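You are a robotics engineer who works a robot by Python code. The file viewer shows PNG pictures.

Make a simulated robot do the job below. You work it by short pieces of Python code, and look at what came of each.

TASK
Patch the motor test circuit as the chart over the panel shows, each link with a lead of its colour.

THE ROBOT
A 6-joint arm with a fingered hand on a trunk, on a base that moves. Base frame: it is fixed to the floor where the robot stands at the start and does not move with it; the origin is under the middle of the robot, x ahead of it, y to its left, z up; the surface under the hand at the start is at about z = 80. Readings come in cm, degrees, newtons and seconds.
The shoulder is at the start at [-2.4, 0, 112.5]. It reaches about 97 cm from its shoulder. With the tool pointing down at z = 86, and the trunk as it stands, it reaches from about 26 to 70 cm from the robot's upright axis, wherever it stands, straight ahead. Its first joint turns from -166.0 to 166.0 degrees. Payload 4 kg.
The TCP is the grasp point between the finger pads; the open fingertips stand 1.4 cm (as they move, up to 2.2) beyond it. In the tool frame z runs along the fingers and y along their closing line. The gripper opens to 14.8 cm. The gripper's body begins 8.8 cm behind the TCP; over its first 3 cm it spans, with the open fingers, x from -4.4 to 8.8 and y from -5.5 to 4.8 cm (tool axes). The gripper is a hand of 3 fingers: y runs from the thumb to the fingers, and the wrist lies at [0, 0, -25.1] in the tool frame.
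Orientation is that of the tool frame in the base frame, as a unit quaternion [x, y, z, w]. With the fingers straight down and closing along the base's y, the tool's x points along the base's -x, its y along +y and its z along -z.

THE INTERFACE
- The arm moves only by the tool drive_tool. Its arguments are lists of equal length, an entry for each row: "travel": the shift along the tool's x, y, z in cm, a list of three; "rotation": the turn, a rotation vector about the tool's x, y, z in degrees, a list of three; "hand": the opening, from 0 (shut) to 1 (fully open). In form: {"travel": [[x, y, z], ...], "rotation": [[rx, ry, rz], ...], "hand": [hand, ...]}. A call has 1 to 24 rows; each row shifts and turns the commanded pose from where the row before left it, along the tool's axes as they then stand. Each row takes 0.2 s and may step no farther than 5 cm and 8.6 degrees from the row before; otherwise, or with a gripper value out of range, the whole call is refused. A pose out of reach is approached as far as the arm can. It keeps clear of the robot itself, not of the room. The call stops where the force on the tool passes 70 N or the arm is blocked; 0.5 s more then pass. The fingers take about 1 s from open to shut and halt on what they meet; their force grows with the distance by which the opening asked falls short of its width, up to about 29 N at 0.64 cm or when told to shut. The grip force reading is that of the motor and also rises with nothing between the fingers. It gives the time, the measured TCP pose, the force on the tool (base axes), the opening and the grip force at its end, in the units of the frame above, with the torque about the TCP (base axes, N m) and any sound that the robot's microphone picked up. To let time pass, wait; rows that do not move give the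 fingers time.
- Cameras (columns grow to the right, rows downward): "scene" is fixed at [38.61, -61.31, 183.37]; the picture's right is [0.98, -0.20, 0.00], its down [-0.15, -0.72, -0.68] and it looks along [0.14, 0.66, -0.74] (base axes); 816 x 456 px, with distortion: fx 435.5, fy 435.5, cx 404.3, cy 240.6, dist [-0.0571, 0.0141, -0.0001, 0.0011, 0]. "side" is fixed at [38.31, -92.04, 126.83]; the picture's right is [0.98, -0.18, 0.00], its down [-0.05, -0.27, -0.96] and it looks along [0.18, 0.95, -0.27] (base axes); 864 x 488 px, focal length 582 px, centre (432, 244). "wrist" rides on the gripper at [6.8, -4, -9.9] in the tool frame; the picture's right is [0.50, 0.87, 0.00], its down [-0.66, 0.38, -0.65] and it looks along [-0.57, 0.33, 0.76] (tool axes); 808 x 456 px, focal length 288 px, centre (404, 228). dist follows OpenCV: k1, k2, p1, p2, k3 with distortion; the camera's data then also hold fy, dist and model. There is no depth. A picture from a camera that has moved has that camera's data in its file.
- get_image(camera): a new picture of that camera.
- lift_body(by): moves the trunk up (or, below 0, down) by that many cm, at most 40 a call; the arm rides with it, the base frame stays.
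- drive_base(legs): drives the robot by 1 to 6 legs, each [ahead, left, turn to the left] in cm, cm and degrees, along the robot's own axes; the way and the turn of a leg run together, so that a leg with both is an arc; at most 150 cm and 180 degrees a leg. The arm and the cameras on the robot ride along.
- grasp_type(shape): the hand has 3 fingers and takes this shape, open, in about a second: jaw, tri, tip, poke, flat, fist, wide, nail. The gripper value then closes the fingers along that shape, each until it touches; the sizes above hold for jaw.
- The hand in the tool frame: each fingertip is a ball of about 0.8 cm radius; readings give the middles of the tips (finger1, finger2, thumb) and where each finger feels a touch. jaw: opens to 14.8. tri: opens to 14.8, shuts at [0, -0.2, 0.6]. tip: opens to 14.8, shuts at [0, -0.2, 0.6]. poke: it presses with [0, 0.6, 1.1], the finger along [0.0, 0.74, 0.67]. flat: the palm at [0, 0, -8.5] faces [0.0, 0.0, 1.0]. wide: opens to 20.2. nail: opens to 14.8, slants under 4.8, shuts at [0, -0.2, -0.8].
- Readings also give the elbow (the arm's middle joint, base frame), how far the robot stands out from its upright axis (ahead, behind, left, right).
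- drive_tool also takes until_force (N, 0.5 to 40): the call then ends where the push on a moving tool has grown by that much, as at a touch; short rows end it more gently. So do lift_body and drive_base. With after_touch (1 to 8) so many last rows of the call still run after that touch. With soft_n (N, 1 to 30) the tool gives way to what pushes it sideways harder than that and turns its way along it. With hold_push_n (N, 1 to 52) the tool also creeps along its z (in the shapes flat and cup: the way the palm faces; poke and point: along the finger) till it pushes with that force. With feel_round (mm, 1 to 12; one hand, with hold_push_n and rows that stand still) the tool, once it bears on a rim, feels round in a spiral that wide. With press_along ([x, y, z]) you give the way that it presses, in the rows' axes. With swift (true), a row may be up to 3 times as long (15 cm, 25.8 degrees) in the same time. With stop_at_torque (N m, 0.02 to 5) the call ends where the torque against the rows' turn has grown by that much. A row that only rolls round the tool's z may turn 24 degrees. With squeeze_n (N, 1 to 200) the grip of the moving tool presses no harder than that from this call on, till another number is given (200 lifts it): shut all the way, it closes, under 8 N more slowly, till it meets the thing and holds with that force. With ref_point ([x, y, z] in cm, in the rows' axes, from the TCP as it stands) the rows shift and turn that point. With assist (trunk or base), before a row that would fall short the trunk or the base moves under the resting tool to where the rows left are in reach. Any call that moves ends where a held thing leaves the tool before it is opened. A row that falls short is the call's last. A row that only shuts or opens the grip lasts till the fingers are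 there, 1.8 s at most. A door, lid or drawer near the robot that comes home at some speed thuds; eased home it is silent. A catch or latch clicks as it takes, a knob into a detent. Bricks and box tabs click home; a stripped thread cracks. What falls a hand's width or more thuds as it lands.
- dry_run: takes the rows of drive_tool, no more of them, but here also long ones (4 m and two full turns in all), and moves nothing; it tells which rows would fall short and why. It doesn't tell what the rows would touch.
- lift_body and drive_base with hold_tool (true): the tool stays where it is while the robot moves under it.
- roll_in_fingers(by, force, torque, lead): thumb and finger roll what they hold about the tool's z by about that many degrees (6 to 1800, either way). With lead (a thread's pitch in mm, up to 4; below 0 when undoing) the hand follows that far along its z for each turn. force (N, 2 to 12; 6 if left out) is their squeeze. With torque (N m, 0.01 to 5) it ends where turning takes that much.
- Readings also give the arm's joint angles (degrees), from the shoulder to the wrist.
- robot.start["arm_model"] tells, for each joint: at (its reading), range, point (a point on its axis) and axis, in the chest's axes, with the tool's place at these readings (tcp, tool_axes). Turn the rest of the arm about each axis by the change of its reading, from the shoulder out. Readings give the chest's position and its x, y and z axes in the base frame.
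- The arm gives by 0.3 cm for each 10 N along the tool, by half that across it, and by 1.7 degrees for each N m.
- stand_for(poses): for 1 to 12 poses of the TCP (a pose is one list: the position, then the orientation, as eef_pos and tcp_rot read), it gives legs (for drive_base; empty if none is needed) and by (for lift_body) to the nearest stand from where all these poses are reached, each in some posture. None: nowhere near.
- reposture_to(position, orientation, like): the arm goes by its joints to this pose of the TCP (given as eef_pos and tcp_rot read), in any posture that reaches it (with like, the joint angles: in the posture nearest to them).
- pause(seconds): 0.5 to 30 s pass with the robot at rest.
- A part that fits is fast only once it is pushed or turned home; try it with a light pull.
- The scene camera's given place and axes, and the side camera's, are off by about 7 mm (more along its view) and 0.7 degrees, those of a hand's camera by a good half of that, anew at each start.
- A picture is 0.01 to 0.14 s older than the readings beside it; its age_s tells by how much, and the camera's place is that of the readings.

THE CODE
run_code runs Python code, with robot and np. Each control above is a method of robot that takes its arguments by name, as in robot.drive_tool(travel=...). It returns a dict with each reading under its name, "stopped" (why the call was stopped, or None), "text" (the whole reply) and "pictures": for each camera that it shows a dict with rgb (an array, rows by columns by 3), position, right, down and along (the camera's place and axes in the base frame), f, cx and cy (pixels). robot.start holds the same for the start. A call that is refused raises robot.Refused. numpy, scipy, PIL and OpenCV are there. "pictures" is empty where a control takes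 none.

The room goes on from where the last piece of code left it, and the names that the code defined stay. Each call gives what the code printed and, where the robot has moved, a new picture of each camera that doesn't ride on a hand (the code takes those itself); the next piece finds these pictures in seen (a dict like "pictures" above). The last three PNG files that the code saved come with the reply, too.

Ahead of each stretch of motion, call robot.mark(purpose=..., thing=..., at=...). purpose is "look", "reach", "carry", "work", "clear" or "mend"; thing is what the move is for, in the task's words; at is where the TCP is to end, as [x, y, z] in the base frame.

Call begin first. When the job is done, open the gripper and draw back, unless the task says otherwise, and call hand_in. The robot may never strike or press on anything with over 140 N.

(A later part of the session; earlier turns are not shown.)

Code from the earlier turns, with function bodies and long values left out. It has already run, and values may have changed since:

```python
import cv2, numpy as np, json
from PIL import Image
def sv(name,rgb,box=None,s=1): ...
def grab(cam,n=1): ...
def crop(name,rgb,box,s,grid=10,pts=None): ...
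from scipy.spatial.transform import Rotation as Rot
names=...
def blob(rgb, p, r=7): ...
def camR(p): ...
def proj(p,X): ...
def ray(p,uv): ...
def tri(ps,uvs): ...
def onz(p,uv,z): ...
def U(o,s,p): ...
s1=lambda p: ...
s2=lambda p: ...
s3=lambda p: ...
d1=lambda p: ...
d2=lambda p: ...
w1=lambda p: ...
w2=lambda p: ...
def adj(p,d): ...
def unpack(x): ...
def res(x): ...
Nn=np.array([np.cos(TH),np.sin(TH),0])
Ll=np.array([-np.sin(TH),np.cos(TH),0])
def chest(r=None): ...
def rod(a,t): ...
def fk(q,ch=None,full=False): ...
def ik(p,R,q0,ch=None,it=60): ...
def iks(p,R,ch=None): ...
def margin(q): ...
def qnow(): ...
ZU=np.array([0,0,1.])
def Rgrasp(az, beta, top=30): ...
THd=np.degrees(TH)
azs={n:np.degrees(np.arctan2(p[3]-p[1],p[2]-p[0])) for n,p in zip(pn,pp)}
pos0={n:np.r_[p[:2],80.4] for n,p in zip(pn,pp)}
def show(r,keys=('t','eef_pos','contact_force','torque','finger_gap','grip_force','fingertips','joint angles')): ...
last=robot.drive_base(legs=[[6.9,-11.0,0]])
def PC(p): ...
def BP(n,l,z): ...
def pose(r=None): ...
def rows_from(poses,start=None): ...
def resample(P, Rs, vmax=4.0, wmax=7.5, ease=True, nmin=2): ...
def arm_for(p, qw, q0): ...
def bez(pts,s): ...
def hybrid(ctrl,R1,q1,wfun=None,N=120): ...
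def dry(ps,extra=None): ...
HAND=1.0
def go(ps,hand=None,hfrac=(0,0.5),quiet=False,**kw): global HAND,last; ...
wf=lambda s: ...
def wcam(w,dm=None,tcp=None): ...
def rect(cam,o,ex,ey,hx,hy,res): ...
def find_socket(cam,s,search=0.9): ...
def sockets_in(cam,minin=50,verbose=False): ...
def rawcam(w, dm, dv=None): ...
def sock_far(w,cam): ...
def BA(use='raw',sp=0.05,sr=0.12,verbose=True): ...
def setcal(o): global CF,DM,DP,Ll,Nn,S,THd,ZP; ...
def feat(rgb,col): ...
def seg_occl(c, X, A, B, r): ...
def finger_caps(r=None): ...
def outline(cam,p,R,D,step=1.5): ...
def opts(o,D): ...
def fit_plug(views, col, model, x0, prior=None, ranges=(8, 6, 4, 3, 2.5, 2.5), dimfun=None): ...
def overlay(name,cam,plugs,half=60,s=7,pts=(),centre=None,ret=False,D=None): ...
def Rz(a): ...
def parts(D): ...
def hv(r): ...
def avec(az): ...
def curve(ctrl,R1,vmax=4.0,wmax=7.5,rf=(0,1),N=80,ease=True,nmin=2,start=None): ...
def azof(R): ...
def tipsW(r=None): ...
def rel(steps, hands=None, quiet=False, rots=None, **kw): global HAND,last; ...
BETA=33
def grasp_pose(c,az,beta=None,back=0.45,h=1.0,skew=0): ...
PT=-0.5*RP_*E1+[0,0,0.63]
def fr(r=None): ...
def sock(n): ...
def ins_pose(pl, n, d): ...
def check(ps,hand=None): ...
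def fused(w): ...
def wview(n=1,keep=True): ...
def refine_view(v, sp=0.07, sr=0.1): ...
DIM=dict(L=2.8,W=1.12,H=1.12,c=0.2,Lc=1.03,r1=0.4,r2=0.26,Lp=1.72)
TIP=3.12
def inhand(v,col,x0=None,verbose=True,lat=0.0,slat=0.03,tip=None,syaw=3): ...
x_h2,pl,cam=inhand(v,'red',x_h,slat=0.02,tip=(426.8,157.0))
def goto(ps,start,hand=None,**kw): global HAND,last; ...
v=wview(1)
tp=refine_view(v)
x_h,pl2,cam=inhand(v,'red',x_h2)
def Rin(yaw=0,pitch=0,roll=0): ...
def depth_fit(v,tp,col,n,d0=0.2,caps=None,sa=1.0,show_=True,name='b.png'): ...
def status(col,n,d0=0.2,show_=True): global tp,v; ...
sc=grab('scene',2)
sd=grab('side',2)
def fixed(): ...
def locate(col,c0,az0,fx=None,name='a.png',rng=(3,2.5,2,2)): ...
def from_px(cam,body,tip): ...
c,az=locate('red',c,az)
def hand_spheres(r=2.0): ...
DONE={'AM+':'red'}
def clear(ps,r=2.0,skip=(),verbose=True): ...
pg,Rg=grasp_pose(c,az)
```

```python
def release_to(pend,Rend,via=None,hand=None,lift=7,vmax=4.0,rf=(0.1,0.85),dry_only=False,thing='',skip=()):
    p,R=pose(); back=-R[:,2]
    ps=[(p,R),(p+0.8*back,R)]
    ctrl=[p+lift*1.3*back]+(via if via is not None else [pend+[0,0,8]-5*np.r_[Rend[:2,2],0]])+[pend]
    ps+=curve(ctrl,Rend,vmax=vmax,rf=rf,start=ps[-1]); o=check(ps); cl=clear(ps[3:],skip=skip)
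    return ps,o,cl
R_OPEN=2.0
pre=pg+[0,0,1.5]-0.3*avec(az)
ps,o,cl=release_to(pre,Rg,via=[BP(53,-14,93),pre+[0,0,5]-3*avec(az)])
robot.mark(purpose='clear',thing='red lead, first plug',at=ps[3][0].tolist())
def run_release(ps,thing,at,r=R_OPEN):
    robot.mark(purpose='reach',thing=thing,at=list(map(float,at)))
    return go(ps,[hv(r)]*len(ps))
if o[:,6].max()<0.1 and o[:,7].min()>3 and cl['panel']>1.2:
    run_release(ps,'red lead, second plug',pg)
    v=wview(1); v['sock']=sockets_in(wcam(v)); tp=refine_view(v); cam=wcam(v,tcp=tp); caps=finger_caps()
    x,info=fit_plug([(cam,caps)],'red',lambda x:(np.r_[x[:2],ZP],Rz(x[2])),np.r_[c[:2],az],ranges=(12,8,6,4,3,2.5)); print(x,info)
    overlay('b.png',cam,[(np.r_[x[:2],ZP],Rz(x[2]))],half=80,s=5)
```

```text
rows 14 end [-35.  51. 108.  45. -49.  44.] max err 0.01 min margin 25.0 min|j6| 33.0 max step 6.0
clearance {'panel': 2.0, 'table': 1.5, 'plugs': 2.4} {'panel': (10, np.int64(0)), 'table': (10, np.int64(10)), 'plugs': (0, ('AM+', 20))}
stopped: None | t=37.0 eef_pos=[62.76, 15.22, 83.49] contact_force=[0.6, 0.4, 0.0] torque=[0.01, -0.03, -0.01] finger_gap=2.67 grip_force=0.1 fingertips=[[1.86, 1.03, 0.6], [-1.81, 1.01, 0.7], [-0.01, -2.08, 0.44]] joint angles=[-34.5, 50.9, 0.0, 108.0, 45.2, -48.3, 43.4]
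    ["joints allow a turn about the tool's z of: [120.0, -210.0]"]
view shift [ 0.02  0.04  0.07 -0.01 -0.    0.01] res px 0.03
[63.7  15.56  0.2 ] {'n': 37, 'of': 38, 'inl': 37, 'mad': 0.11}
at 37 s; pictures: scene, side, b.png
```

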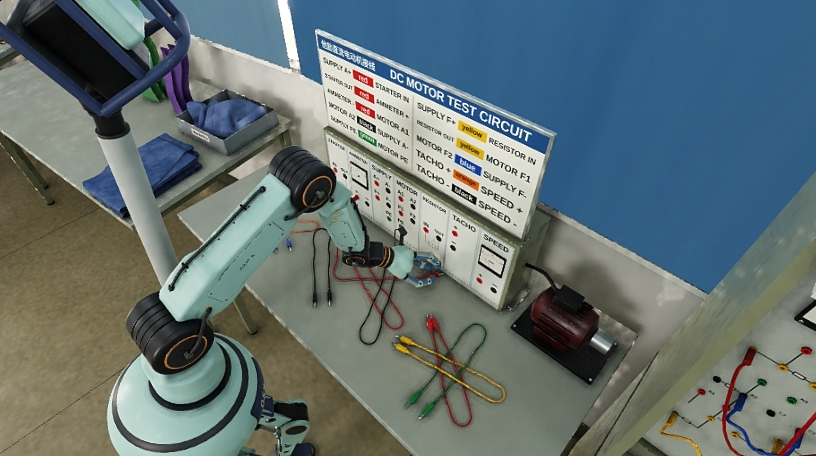

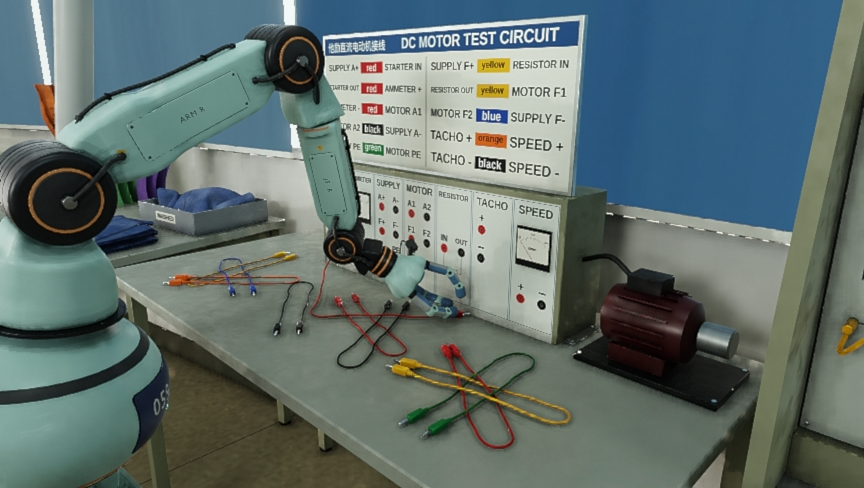

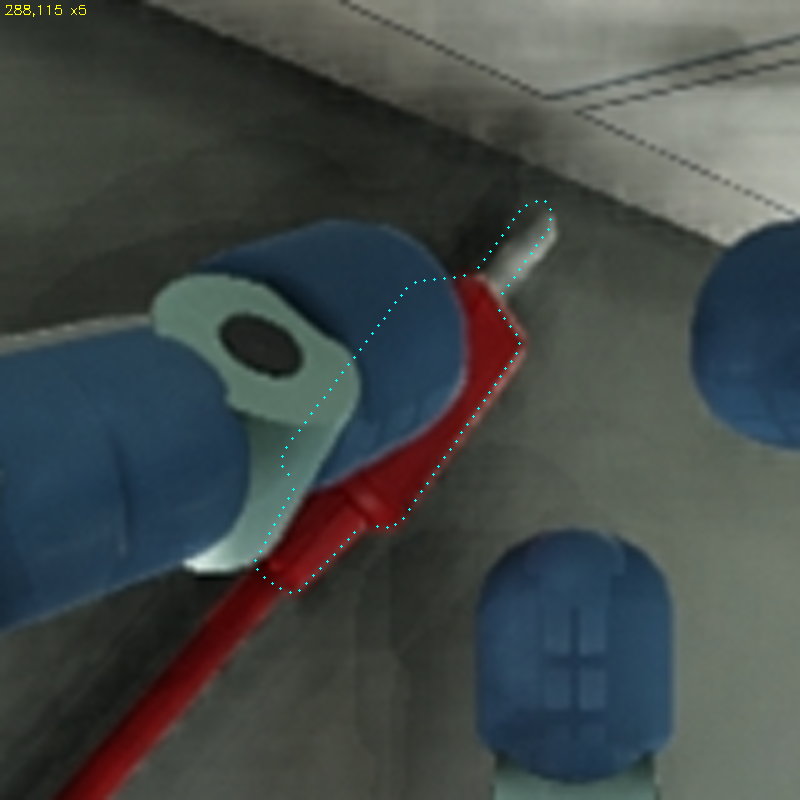

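```python
GRIP=1.0/14.8
def pick(c,az,tp,col,skew=0,back=0.6,sq=5,uf=2.5,side=0.0,show_=True):
    global v,x_h,pl,last,HAND
    pg,Rg=grasp_pose(c,az,back=back,skew=skew); pg=pg+side*avec(az+90)
    zs=(0.75,0.42,0.24,0.08,-0.08)
    ps=[(pg+[0,0,z],Rg) for z in zs]+[(pg+[0,0,zs[-1]-0.27],Rg)]*3
    goto(ps,tp,hand=[HAND]*len(zs)+[GRIP]*3,until_force=uf,after_touch=3,squeeze_n=sq)
    print('tips z',tipsW()[:,2],'r',fr()[0])
    v=wview(1,keep=False); x_h,pl,cam=inhand(v,col,[back,0,-0.35,-skew,0,0])
    if show_: overlay('b.png',cam,[pl],half=60,s=6,centre=(395,195))
c,az=np.r_[x[:2],ZP],x[2]
pick(c,az,tp,'red')
```

```text
stopped: None | t=39.6 eef_pos=[62.94, 15.47, 81.98] contact_force=[-1.1, -0.4, 0.1] torque=[0.02, 0.01, 0.02] finger_gap=1.37 grip_force=4.9 fingertips=[[0.57, 0.36, 0.34], [-1.0, 0.78, 0.46], [-0.01, -1.45, 0.46]] joint angles=[-33.9, 53.1, 0.0, 107.2, 41.5, -49.2, 45.7]
    ['mean force: [0.08, 0.12, -0.41]', 'touch: [-, [-0.8, 0.33, 0.49], [-0.3, -0.82, 0.48]]', "joints allow a turn about the tool's z of: [120.0, -210.0]", 'a touch in row 6; it went on from row 7']
tips z [82.36 81.33 81.11] r [0.67 1.27 1.45]
in hand [ 0.68  0.   -0.16  3.81  1.49 -1.91] {'n': 26, 'of': 33, 'inl': 26, 'mad': 0.17}
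at 40 s; pictures: scene, side, b.png
```

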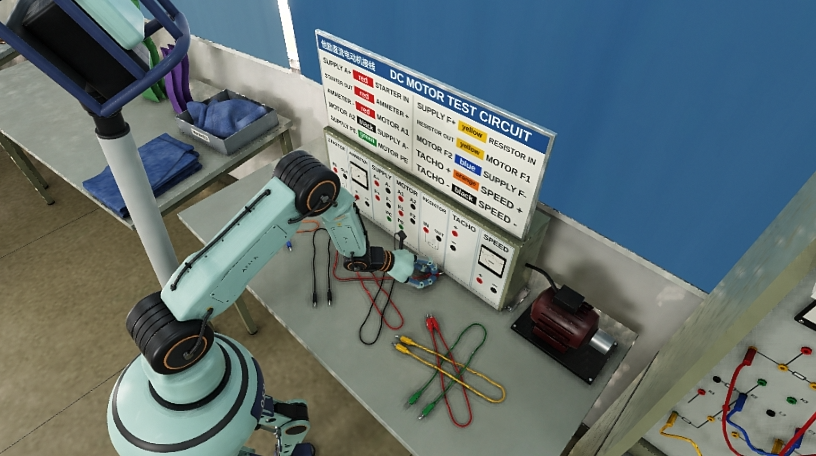

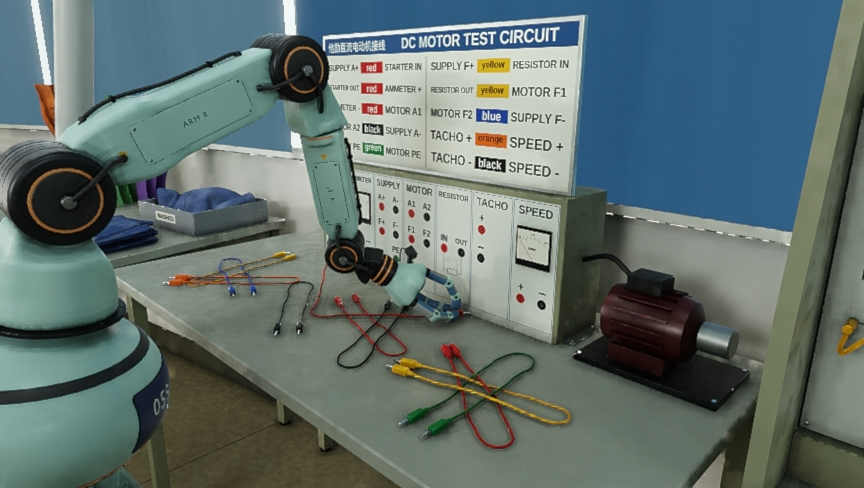

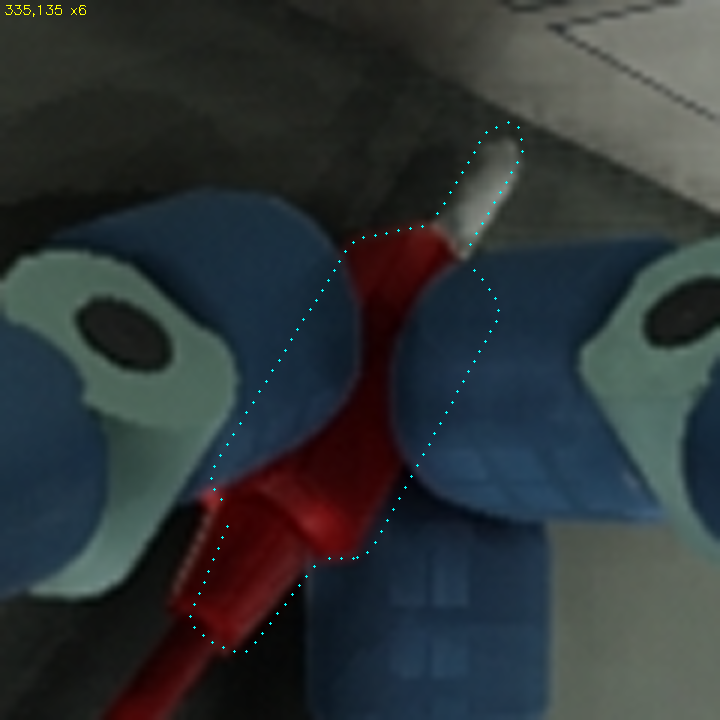

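```python
def plug_from(x):
    G=Rgrasp(0,BETA).T; return PT+G@np.array(x[:3]), G@Rot.from_euler('ZYX',x[3:6],degrees=True).as_matrix()
def carry(n,via,col,thing,xg=None,d=0.9,vmax=3.5,rf=(0.05,0.85),execute=True):
    global last
    p,R=pose(); plx=plug_from(xg if xg is not None else [x_h[0],0,-0.15,1.5,-5,0]); pi_,Ri=ins_pose(plx,n,d)
    ps=[(p+[0,0,0.8],R)]; ps+=curve([p+[0,0,9]]+list(via)+[pi_-6*Nn+[0,0,1.5],pi_],Ri,vmax=vmax,rf=rf,start=ps[0])
    o=check(ps); cl=clear(ps[1:],r=1.4)
    ok=o[:,6].max()<0.1 and o[:,7].min()>2 and cl['panel']>1.0 and cl['plugs']>0.3
    if ok and execute:
        robot.mark(purpose='carry',thing=thing,at=pi_.tolist()); go(ps); print(fr())
    return ok
def look_ins(n,col,tip=None,new=True):
    global v,tp,x_h,pl
    if new:
        v=wview(2); v['sock']=sockets_in(wcam(v),minin=42); print([names[i] for i in v['sock']]); tp=refine_view(v)
    x_h,pl,cam=inhand(v,col,[x_h[0],0,-0.15,1.5,-5,0],slat=0.02,tip=tip)
    tipw=tp[0]+tp[1]@(pl[0]+TIP*pl[1][:,0]); print('tip - socket (n,l,z)',PC(tipw-sock(n)),'axis',PC(tp[1]@pl[1][:,0]),'tip px',proj(cam,pl[0]+(TIP+0.03)*pl[1][:,0])[0])
    a=overlay('',cam,[pl],half=60,s=6,centre=(395,195),pts=[tp[1].T@(sock(n)-tp[0])],ret=True)
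    x0,y0=400,135; b=cv2.resize(v['rgb'][y0:y0+48,x0:x0+48],None,fx=15,fy=15,interpolation=cv2.INTER_CUBIC)
    b=np.clip(255*(b/255.)**0.75,0,255).astype(np.uint8)
    for k in range(0,48,5):
        cv2.line(b,(k*15,0),(k*15,7),(255,0,255),1); cv2.putText(b,str(x0+k),(k*15+2,18),0,0.4,(255,0,255),1)
        cv2.line(b,(0,k*15),(7,k*15),(255,0,255),1); cv2.putText(b,str(y0+k),(9,k*15+4),0,0.4,(255,0,255),1)
    u=proj(cam,pl[0]+(TIP+0.03)*pl[1][:,0])[0]; cv2.circle(b,(int((u[0]-x0)*15),int((u[1]-y0)*15)),3,(0,255,255),-1)
    Image.fromarray(np.hstack([a,b])).save('b.png')
if carry('ST_OUT',[BP(48,-12,106),BP(48,18,102)],'red','red lead, second plug to STARTER OUT'):
    look_ins('ST_OUT','red')
```

```text
rows 19 end [-70.  44.  99.  69. -36.  13.] max err 0.01 min margin 19.0 min|j6| 36.0 max step 6.0
clearance {'panel': 2.3, 'table': 2.8, 'plugs': 5.7} {'panel': (0, np.int64(0)), 'table': (0, np.int64(20)), 'plugs': (17, ('AM+', 10))}
stopped: None | t=43.8 eef_pos=[38.93, 49.15, 94.02] contact_force=[1.0, -1.0, -0.8] torque=[-0.02, -0.03, 0.02] finger_gap=1.38 grip_force=5.1 fingertips=[[0.63, 0.44, 0.22], [-1.09, 0.79, 0.49], [-0.01, -1.45, 0.46]] joint angles=[-69.8, 43.9, 0.0, 98.7, 69.3, -35.5, 13.6]
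    ['touch: [-, [-0.84, 0.21, 0.49], [-0.29, -0.89, 0.54]]', "joints allow a turn about the tool's z of: [160.0, -180.0]"]
(array([0.77, 1.35, 1.45]), array([0.22, 0.49, 0.46]))
['ST_IN', 'ST_OUT', 'AM-', 'SPE', 'MPE']
view shift [-0.08 -0.   -0.03  0.01  0.02 -0.02] res px 0.15
in hand [ 0.7   0.   -0.27  1.74 -4.38 -0.72] {'n': 27, 'of': 31, 'inl': 27, 'mad': 0.1}
tip - socket (n,l,z) [-0.94  0.06  0.04] axis [ 1.    0.   -0.01] tip px [424.69 157.34]
at 44 s; pictures: scene, side, b.png
```

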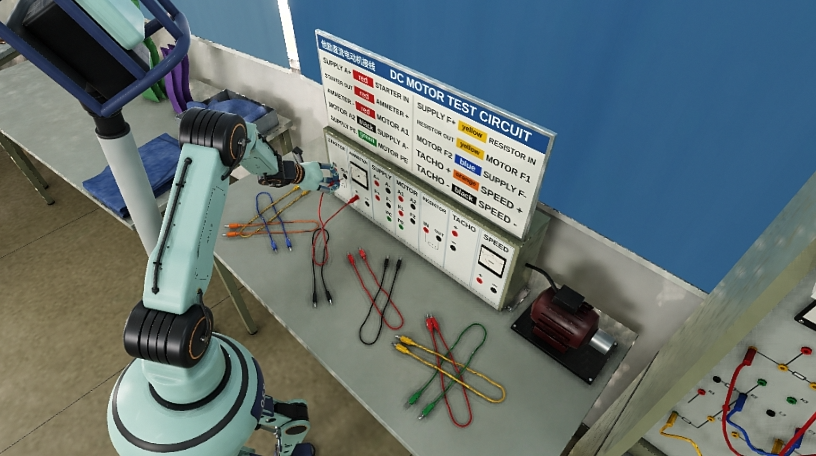

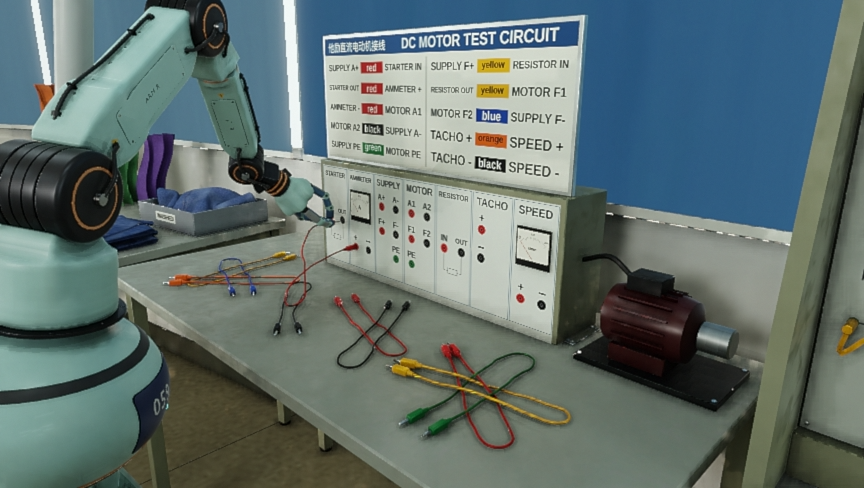

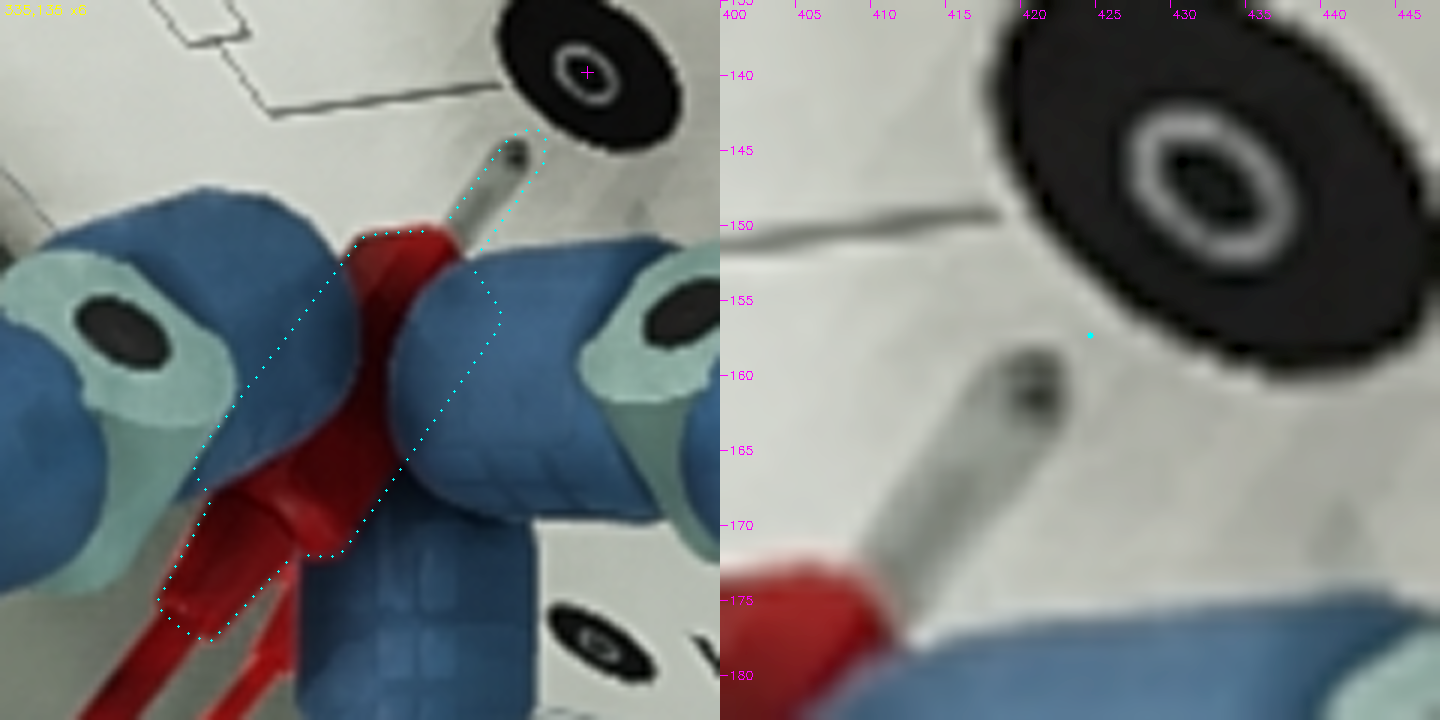

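```python
DIM['Lp']=1.66; TIP=3.06
def heard(r=None): return [l for l in (r or last)['text'].split('\n') if l.startswith('heard')]
def Fn(r=None):
    r=r or last; return PC(np.array(r.get('mean force',r['contact_force'])))
def insert(n,col,thing,off=(0,0)):
    global v,tp
    o_=off[0]*Ll+off[1]*ZU; P=lambda d:(ins_pose(pl,n,d)[0]+o_,ins_pose(pl,n,d)[1])
    robot.mark(purpose='work',thing=thing,at=P(-1.6)[0].tolist())
    goto([P(d) for d in (0.45,0.15,-0.1,-0.35,-0.6)],tp,until_force=3.5)
    v=wview(1,keep=False); v['sock']=sockets_in(wcam(v),minin=42); tp=refine_view(v)
    x=depth_fit(v,tp,col,n,1.05,sa=3)
    ok=(not last['stopped'] or x[0]<1.3) and abs(x[4])<0.06 and abs(x[5])<0.06 and abs(x[1])<4 and abs(x[2])<4 and x[0]<1.35
    print('entered' if ok else 'NOT SURE',Fn())
    return ok,x
def press(n,col,gap,extra=0.85,sq=11):
    L=gap-0.12+extra; k=int(np.ceil(L/0.3))
    rel([L/k*Nn]*k,until_force=18,squeeze_n=sq); F=Fn(); snap=any('snap' in h for h in heard())
    print('push',F,'snap',snap)
    if not snap: status(col,n); return False
    rel([-0.5*Nn,-((-F[0]+4.0)/16.5-0.5)*Nn,[0,0,0],[0,0,0]],quiet=True); print('pull',Fn(),heard(),last['stopped'])
    x=status(col,n)
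    good=x[0]<0.28 and Fn()[0]>1.0
    if good: DONE[n]=col
    print('HOLDS' if good else 'CHECK'); return good
look_ins('ST_OUT','red',tip=(422.5,158.7),new=False)
ok,x=insert('ST_OUT','red','red lead, second plug into STARTER OUT')
if ok: press('ST_OUT','red',x[0])
```

```text
in hand [ 0.7   0.   -0.3   1.26 -2.59 -1.17] {'n': 26, 'of': 30, 'inl': 26, 'mad': 0.12}
tip - socket (n,l,z) [-1.01  0.03 -0.09] axis [ 1.   -0.01 -0.04] tip px [422.52 158.66]
stopped: None | t=45.1 eef_pos=[40.12, 49.95, 93.88] contact_force=[-1.8, -1.1, 0.9] torque=[-0.01, -0.01, 0.02] finger_gap=1.36 grip_force=5.0 fingertips=[[0.63, 0.44, 0.22], [-1.09, 0.79, 0.49], [-0.01, -1.45, 0.46]] joint angles=[-69.0, 45.3, 0.0, 97.2, 65.6, -36.3, 15.6]
    ['touch: [-, [-0.99, 0.23, 0.48], [-0.3, -0.9, 0.51]]', "joints allow a turn about the tool's z of: [150.0, -180.0]"]
view shift [-0.12  0.    0.08 -0.05 -0.03 -0.02] res px 0.12
gap, yaw, pitch, roll, dl, dz [ 1.16  5.09  0.85 -3.45  0.12  0.  ] {'n': 15, 'of': 35, 'inl': 14, 'mad': 0.13}
NOT SURE [-2.11  0.11  0.9 ]
at 45 s; pictures: scene, side, b.png
```

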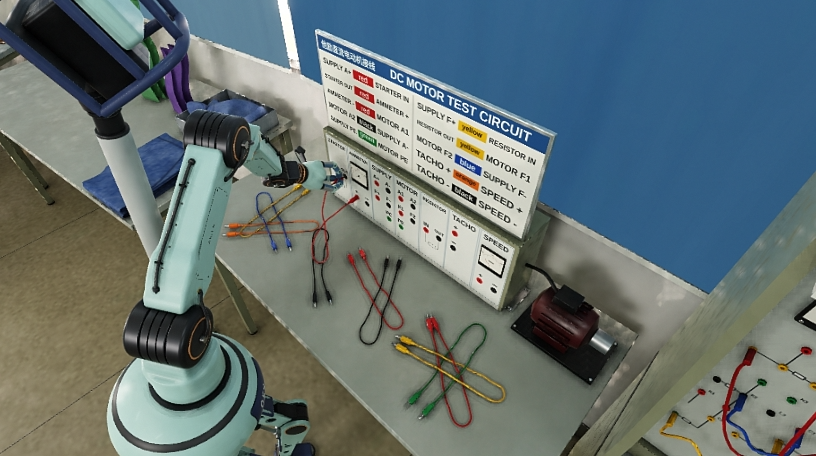

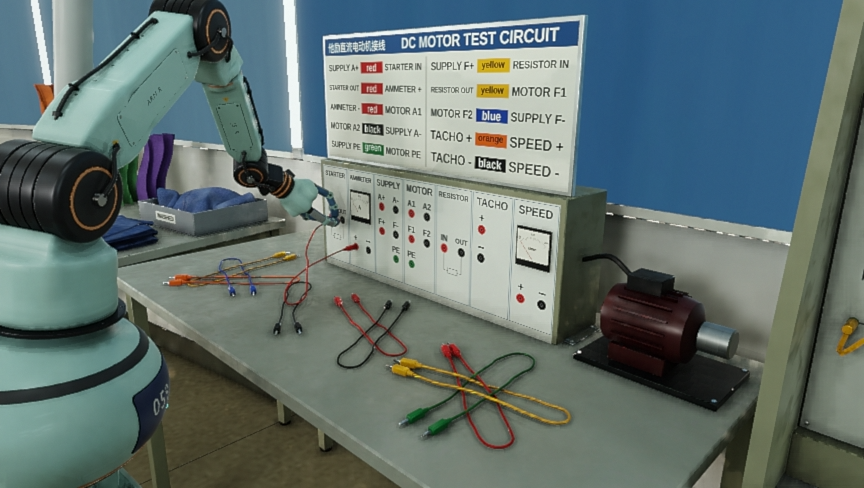

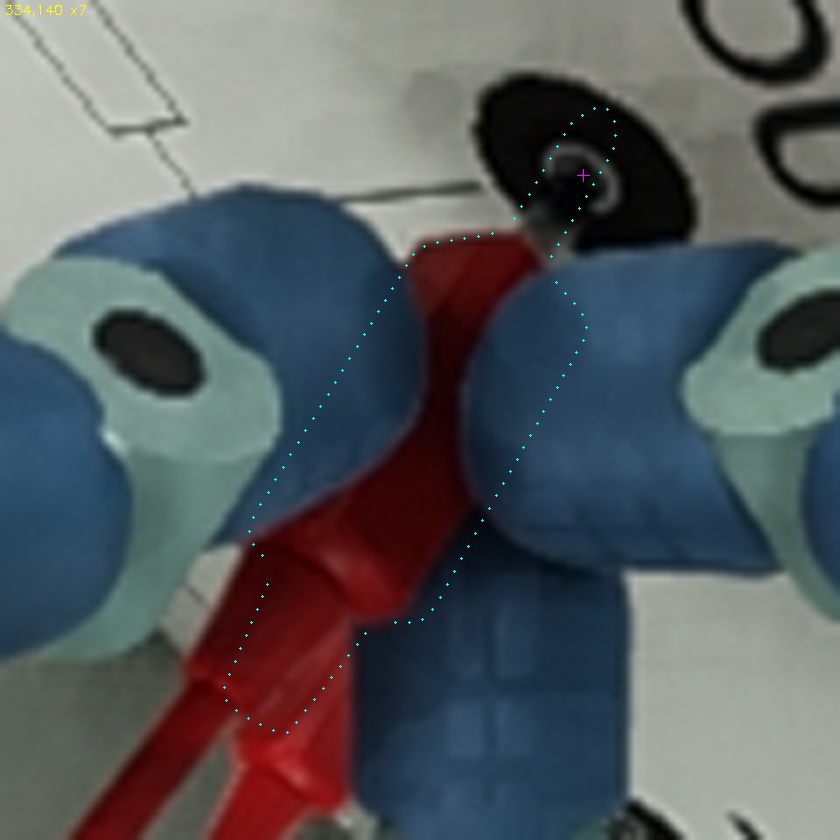

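```python
press('ST_OUT','red',1.15)
```

```text
stopped: None | t=47.0 eef_pos=[41.11, 50.66, 94.0] contact_force=[-11.2, -10.0, 2.0] torque=[-0.08, 0.11, 0.03] finger_gap=1.23 grip_force=10.8 fingertips=[[-0.03, -0.03, -0.11], [-1.19, 0.58, 0.49], [0.01, -1.31, 0.47]] joint angles=[-68.1, 46.4, 0.0, 94.1, 67.3, -34.8, 12.7]
    ['touch: [[-0.18, -0.32, 0.67], [-0.88, 0.12, 0.59], [-0.32, -0.9, 0.52]]', "joints allow a turn about the tool's z of: [160.0, -180.0]", 'heard: snap']
push [-14.9   -1.89   2.  ] snap True
pull [4.05 1.24 0.71] [] None
view shift [-0.06 -0.01 -0.04 -0.01  0.    0.01] res px 0.03
TCP-socket [-2.22 -0.06  1.34] F(n,l,z) [4.42 2.18 0.9 ] r [0.26 1.34 1.45]
gap, yaw, pitch, roll, dl, dz [ 0.1  10.22 -0.07 -0.27  0.21  0.  ] {'n': 19, 'of': 44, 'inl': 17, 'mad': 0.28}
HOLDS
at 48 s; pictures: scene, side, b.png
```

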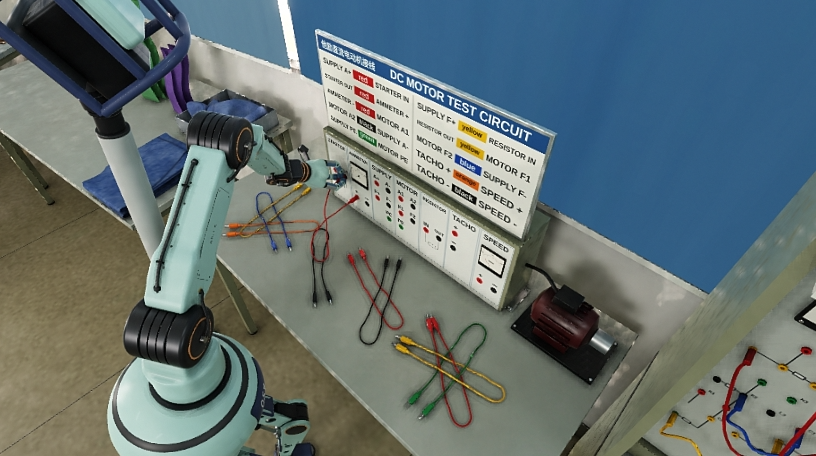

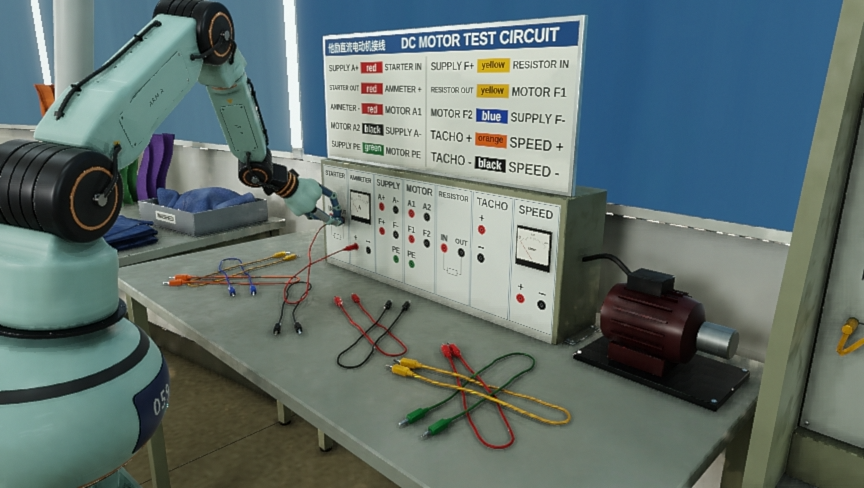

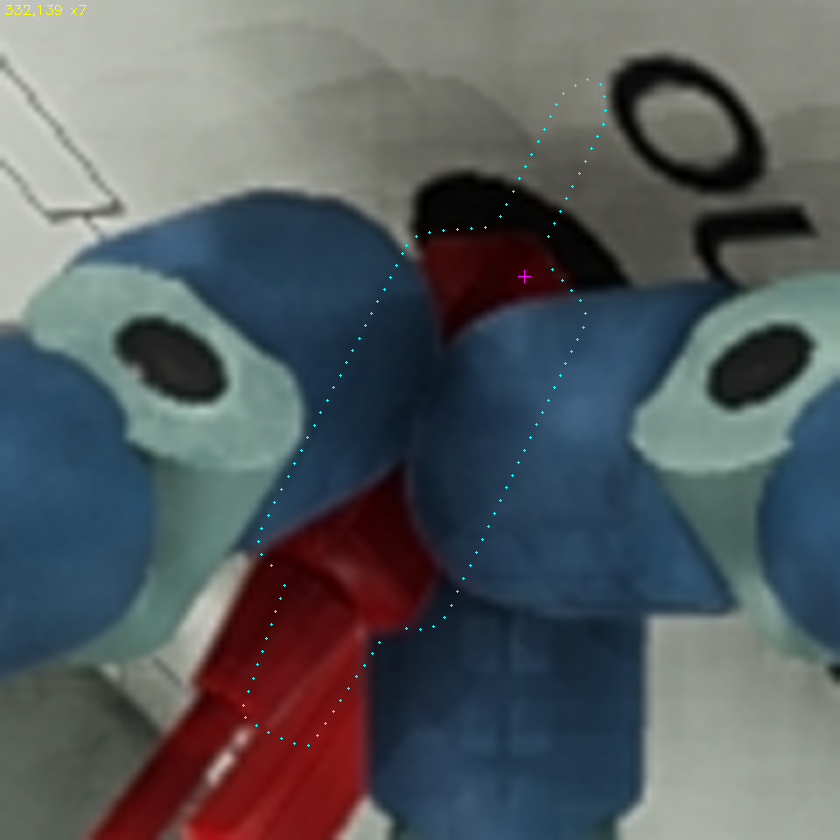

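```python
def depth_fit(v,tp,col,n,d0=0.2,caps=None,sa=1.0,show_=True,name='b.png'):
    cam=wcam(v,tcp=tp); s=sock(n); caps=finger_caps() if caps is None else caps
    def model(x):
        R=Rin(x[1],x[2],x[3]); return s+x[4]*Ll+x[5]*ZU-R[:,0]*(x[0]+1.4),R
    best=None
    for dd in (-0.15,0.05,0.25):
        x,info=fit_plug([(cam,caps)],col,model,[d0+dd,0,0,0,0,0],prior=lambda x:np.repeat(x[1:]/np.array([sa,sa,8,0.03,0.03])*0.25,4),ranges=(3.5,3,2.5,2))
        if best is None or info['inl']>best[1]['inl']: best=(x,info)
    x,info=best; print('gap, yaw, pitch, roll, dl, dz',x,info)
    if show_: overlay(name,cam,[model(x)],half=60,s=5,pts=[s])
    return x
def pre_look(col,c,az,show_=True):
    global v,tp
    v=wview(1); v['sock']=sockets_in(wcam(v)); tp=refine_view(v); cam=wcam(v,tcp=tp); caps=finger_caps()
    x,info=fit_plug([(cam,caps)],col,lambda x:(np.r_[x[:2],ZP],Rz(x[2])),np.r_[c[:2],az],ranges=(10,7,5,4,3,2.5)); c2=np.r_[x[:2],ZP]
    print('wrist fit',x,info,'moved by',(c2-c)[:2],round(x[2]-az,1))
    if show_: overlay('b.png',cam,[(c2,Rz(x[2]))],half=110,s=4,centre=(395,205))
    return c2,x[2]
def okpath(o,cl): return o[:,6].max()<0.1 and o[:,7].min()>2 and cl['panel']>1.2 and cl['plugs']>0.2 and cl['table']>0.5
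fx=fixed()
c,az=locate('red',pos0['RMa'],azs['RMa'],fx); cb,azb=locate('red',pos0['RMb'],azs['RMb'],fx,name=None)
print('neighbour (along,left)',Rz(az).T@(cb-c))
pg,Rg=grasp_pose(c,az,back=0.6); pre=pg+[0,0,1.4]-0.3*avec(az)
ps,o,cl=release_to(pre,Rg,via=[BP(50,3,100),pre+[0,0,6]-2*avec(az)])
if okpath(o,cl):
    run_release(ps,'second red lead, first plug',pg,r=1.9); c,az=pre_look('red',c,az)
```

```text
plug at [40.46 26.4  80.6 ] panel [48.3  -1.19 80.6 ] az 99.9 rel 65.3 {'n': 22, 'of': 24, 'inl': 22, 'mad': 0.21}
plug at [44.23 27.57 80.6 ] panel [52.07 -2.37 80.6 ] az 101.1 rel 66.6 {'n': 19, 'of': 21, 'inl': 19, 'mad': 0.35}
neighbour (along,left) [ 0.5  -3.92  0.  ]
rows 14 end [-21.  49. 114. -86. -53.  72.] max err 0.01 min margin 17.0 min|j6| 33.0 max step 22.0
clearance {'panel': 4.5, 'table': 1.4, 'plugs': 2.6} {'panel': (0, np.int64(0)), 'table': (10, np.int64(10)), 'plugs': (0, ('ST_OUT', 20))}
stopped: None | t=52.6 eef_pos=[40.41, 25.2, 83.2] contact_force=[0.1, -0.8, -0.8] torque=[-0.01, 0.01, 0.05] finger_gap=2.21 grip_force=0.0 fingertips=[[1.57, 0.88, 0.64], [-1.54, 0.96, 0.59], [0.03, -1.82, 0.53]] joint angles=[-20.8, 48.8, 0.0, 114.4, -86.1, -53.0, 71.2]
    ["joints allow a turn about the tool's z of: [100.0, -240.0]"]
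view shift [ 0.03 -0.03  0.07  0.06 -0.   -0.01] res px 0.24
wrist fit [ 40.31  26.87 102.6 ] {'n': 60, 'of': 63, 'inl': 58, 'mad': 0.12} moved by [-0.15  0.46] 2.7
at 53 s; pictures: scene, side, a.png, b.png
```

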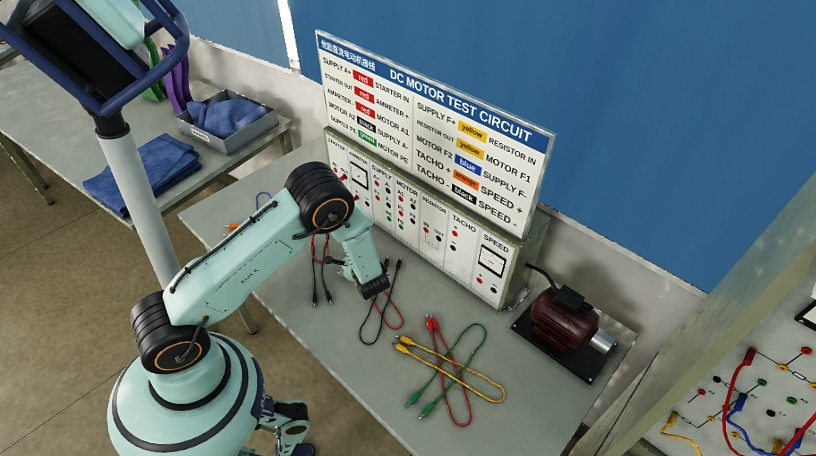

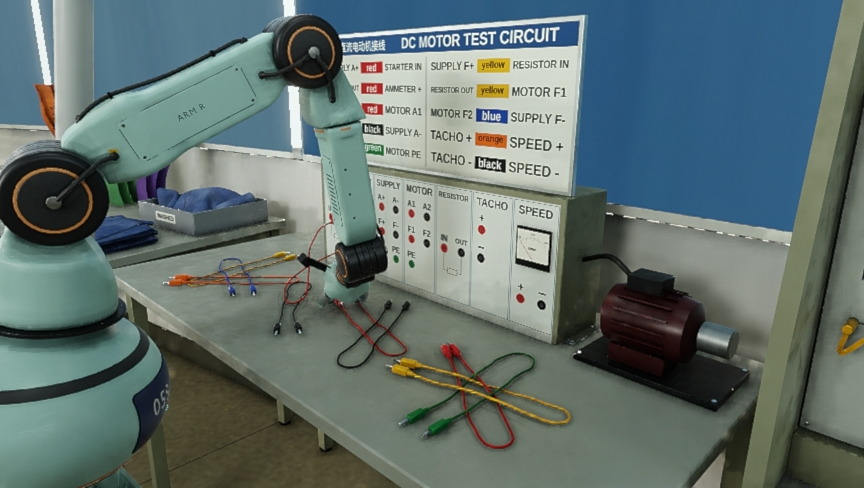

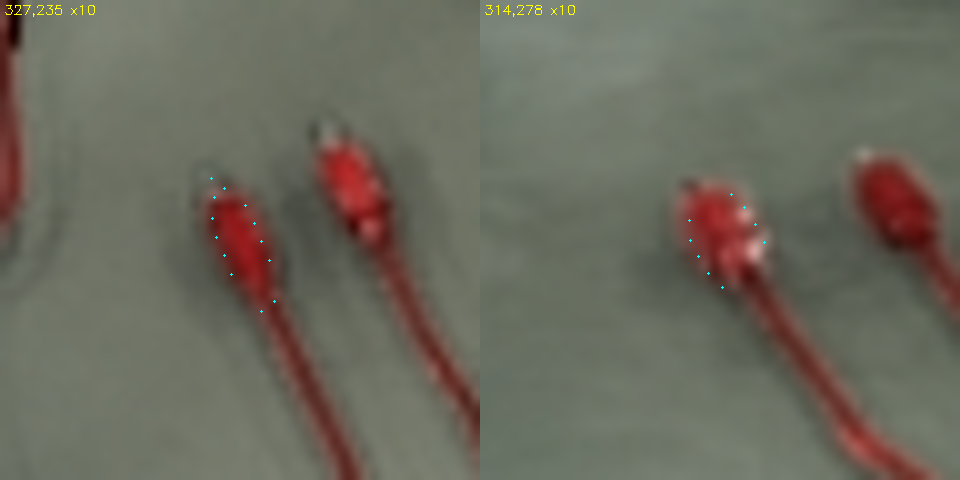

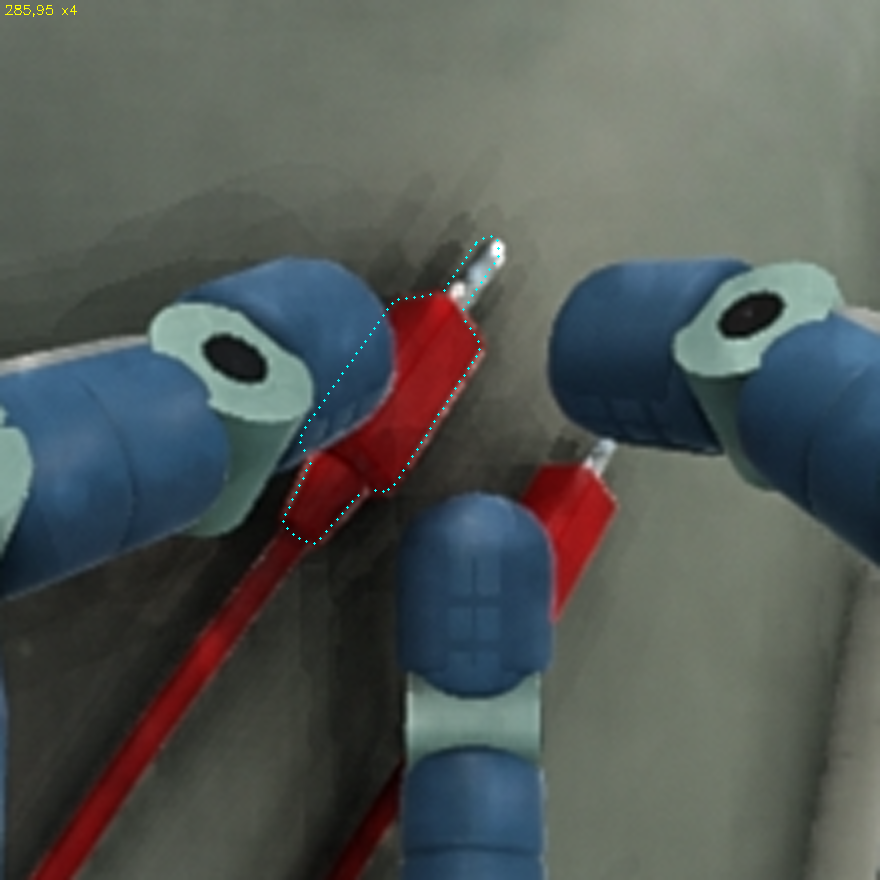

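```python
def touches(r=None):
    t=(r or last).get('touch'); return [x is not None and x!='-' for x in t] if t else [False]*3
def pick(c,az,tp,col,skew=0,back=0.6,sq=5,uf=2.5,side=0.0,show_=True):
    global v,x_h,pl,last,HAND
    pg,Rg=grasp_pose(c,az,back=back,skew=skew); pg=pg+side*avec(az+90)
    ro=fr()[0][1:].mean(); k=0.5*np.cos(np.radians(BETA)); zt=k*(ro-1.53)-0.03; drop=k*(ro-1.55)+0.08
    zs=[zt+d for d in (0.6,0.25,0.05,-0.12,-0.28,-0.42)]
    ps=[(pg+[0,0,z],Rg) for z in zs]+[(pg+[0,0,zs[-1]-drop],Rg)]*3
    goto(ps,tp,hand=[HAND]*len(zs)+[GRIP]*3,until_force=uf,after_touch=3,squeeze_n=sq)
    print('TCP over plan',round(pose()[0][2]-pg[2],2),'tips z',tipsW()[:,2],'r',fr()[0],last.get('touch'))
    v=wview(1,keep=False); x_h,pl,cam=inhand(v,col,[back,0,-0.3,-skew,0,0])
    if show_: overlay('a.png',cam,[pl],half=60,s=4,centre=(395,195))
    t=touches(); return t[1] and t[2] and pose()[0][2]-pg[2]<0.2 and fr()[0][1:].sum()>2.45
ok=pick(c,az,tp,'red'); print(ok)
if ok and carry('ST_IN',[BP(44,8,104),BP(47,23,102)],'red','second red lead, first plug to STARTER IN',xg=[x_h[0],0,-0.25,1.5,-4,0]):
    look_ins('ST_IN','red')
```

```text
stopped: None | t=55.5 eef_pos=[40.44, 26.21, 81.81] contact_force=[-0.3, 0.0, -1.2] torque=[-0.02, 0.01, 0.0] finger_gap=1.25 grip_force=3.2 fingertips=[[0.82, 0.51, 0.43], [-1.09, 0.74, 0.62], [-0.01, -1.4, 0.65]] joint angles=[-21.6, 51.5, 0.0, 110.9, -88.4, -53.1, 72.3]
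    ['mean force: [-0.04, 0.06, 0.4]', 'touch: [-, [-0.76, 0.2, 0.55], [-0.33, -0.76, 0.47]]', "joints allow a turn about the tool's z of: [100.0, -240.0]", 'a touch in row 6; it went on from row 7']
TCP over plan -0.17 tips z [82.38 80.99 80.86] r [0.97 1.32 1.4 ] [None, [-0.76, 0.2, 0.55], [-0.33, -0.76, 0.47]]
in hand [  0.68   0.01  -0.23   4.45  -0.73 -11.1 ] {'n': 30, 'of': 34, 'inl': 29, 'mad': 0.15}
True
rows 15 end [-74.  48.  92.  76. -38.   8.] max err 0.02 min margin 12.0 min|j6| 33.0 max step 22.0
clearance {'panel': 2.5, 'table': 2.7, 'plugs': 1.8} {'panel': (13, np.int64(0)), 'table': (0, np.int64(20)), 'plugs': (13, ('ST_OUT', 12))}
stopped: None | t=59.0 eef_pos=[36.19, 53.22, 93.78] contact_force=[-0.4, -0.6, 0.7] torque=[-0.03, 0.04, 0.03] finger_gap=0.99 grip_force=3.0 fingertips=[[0.71, 0.42, 0.34], [-1.1, 0.72, 0.6], [-0.01, -1.4, 0.65]] joint angles=[-73.8, 47.9, 0.0, 92.0, 75.5, -37.7, 8.9]
    ['touch: [-, [-0.97, 0.21, 0.56], [-0.29, -0.81, 0.61]]', "joints allow a turn about the tool's z of: [160.0, -180.0]"]
(array([0.82, 1.31, 1.4 ]), array([0.34, 0.6 , 0.65]))
['ST_IN', 'AM-', 'SPE']
view shift [-0.05  0.   -0.01 -0.03 -0.01 -0.01] res px 0.12
in hand [  0.74   0.    -0.15   3.36 -10.42  -1.37] {'n': 27, 'of': 31, 'inl': 27, 'mad': 0.11}
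tip - socket (n,l,z) [-0.76  0.14  0.39] axis [0.99 0.03 0.11] tip px [429.99 155.7 ]
at 59 s; pictures: scene, side, a.png, b.png
```

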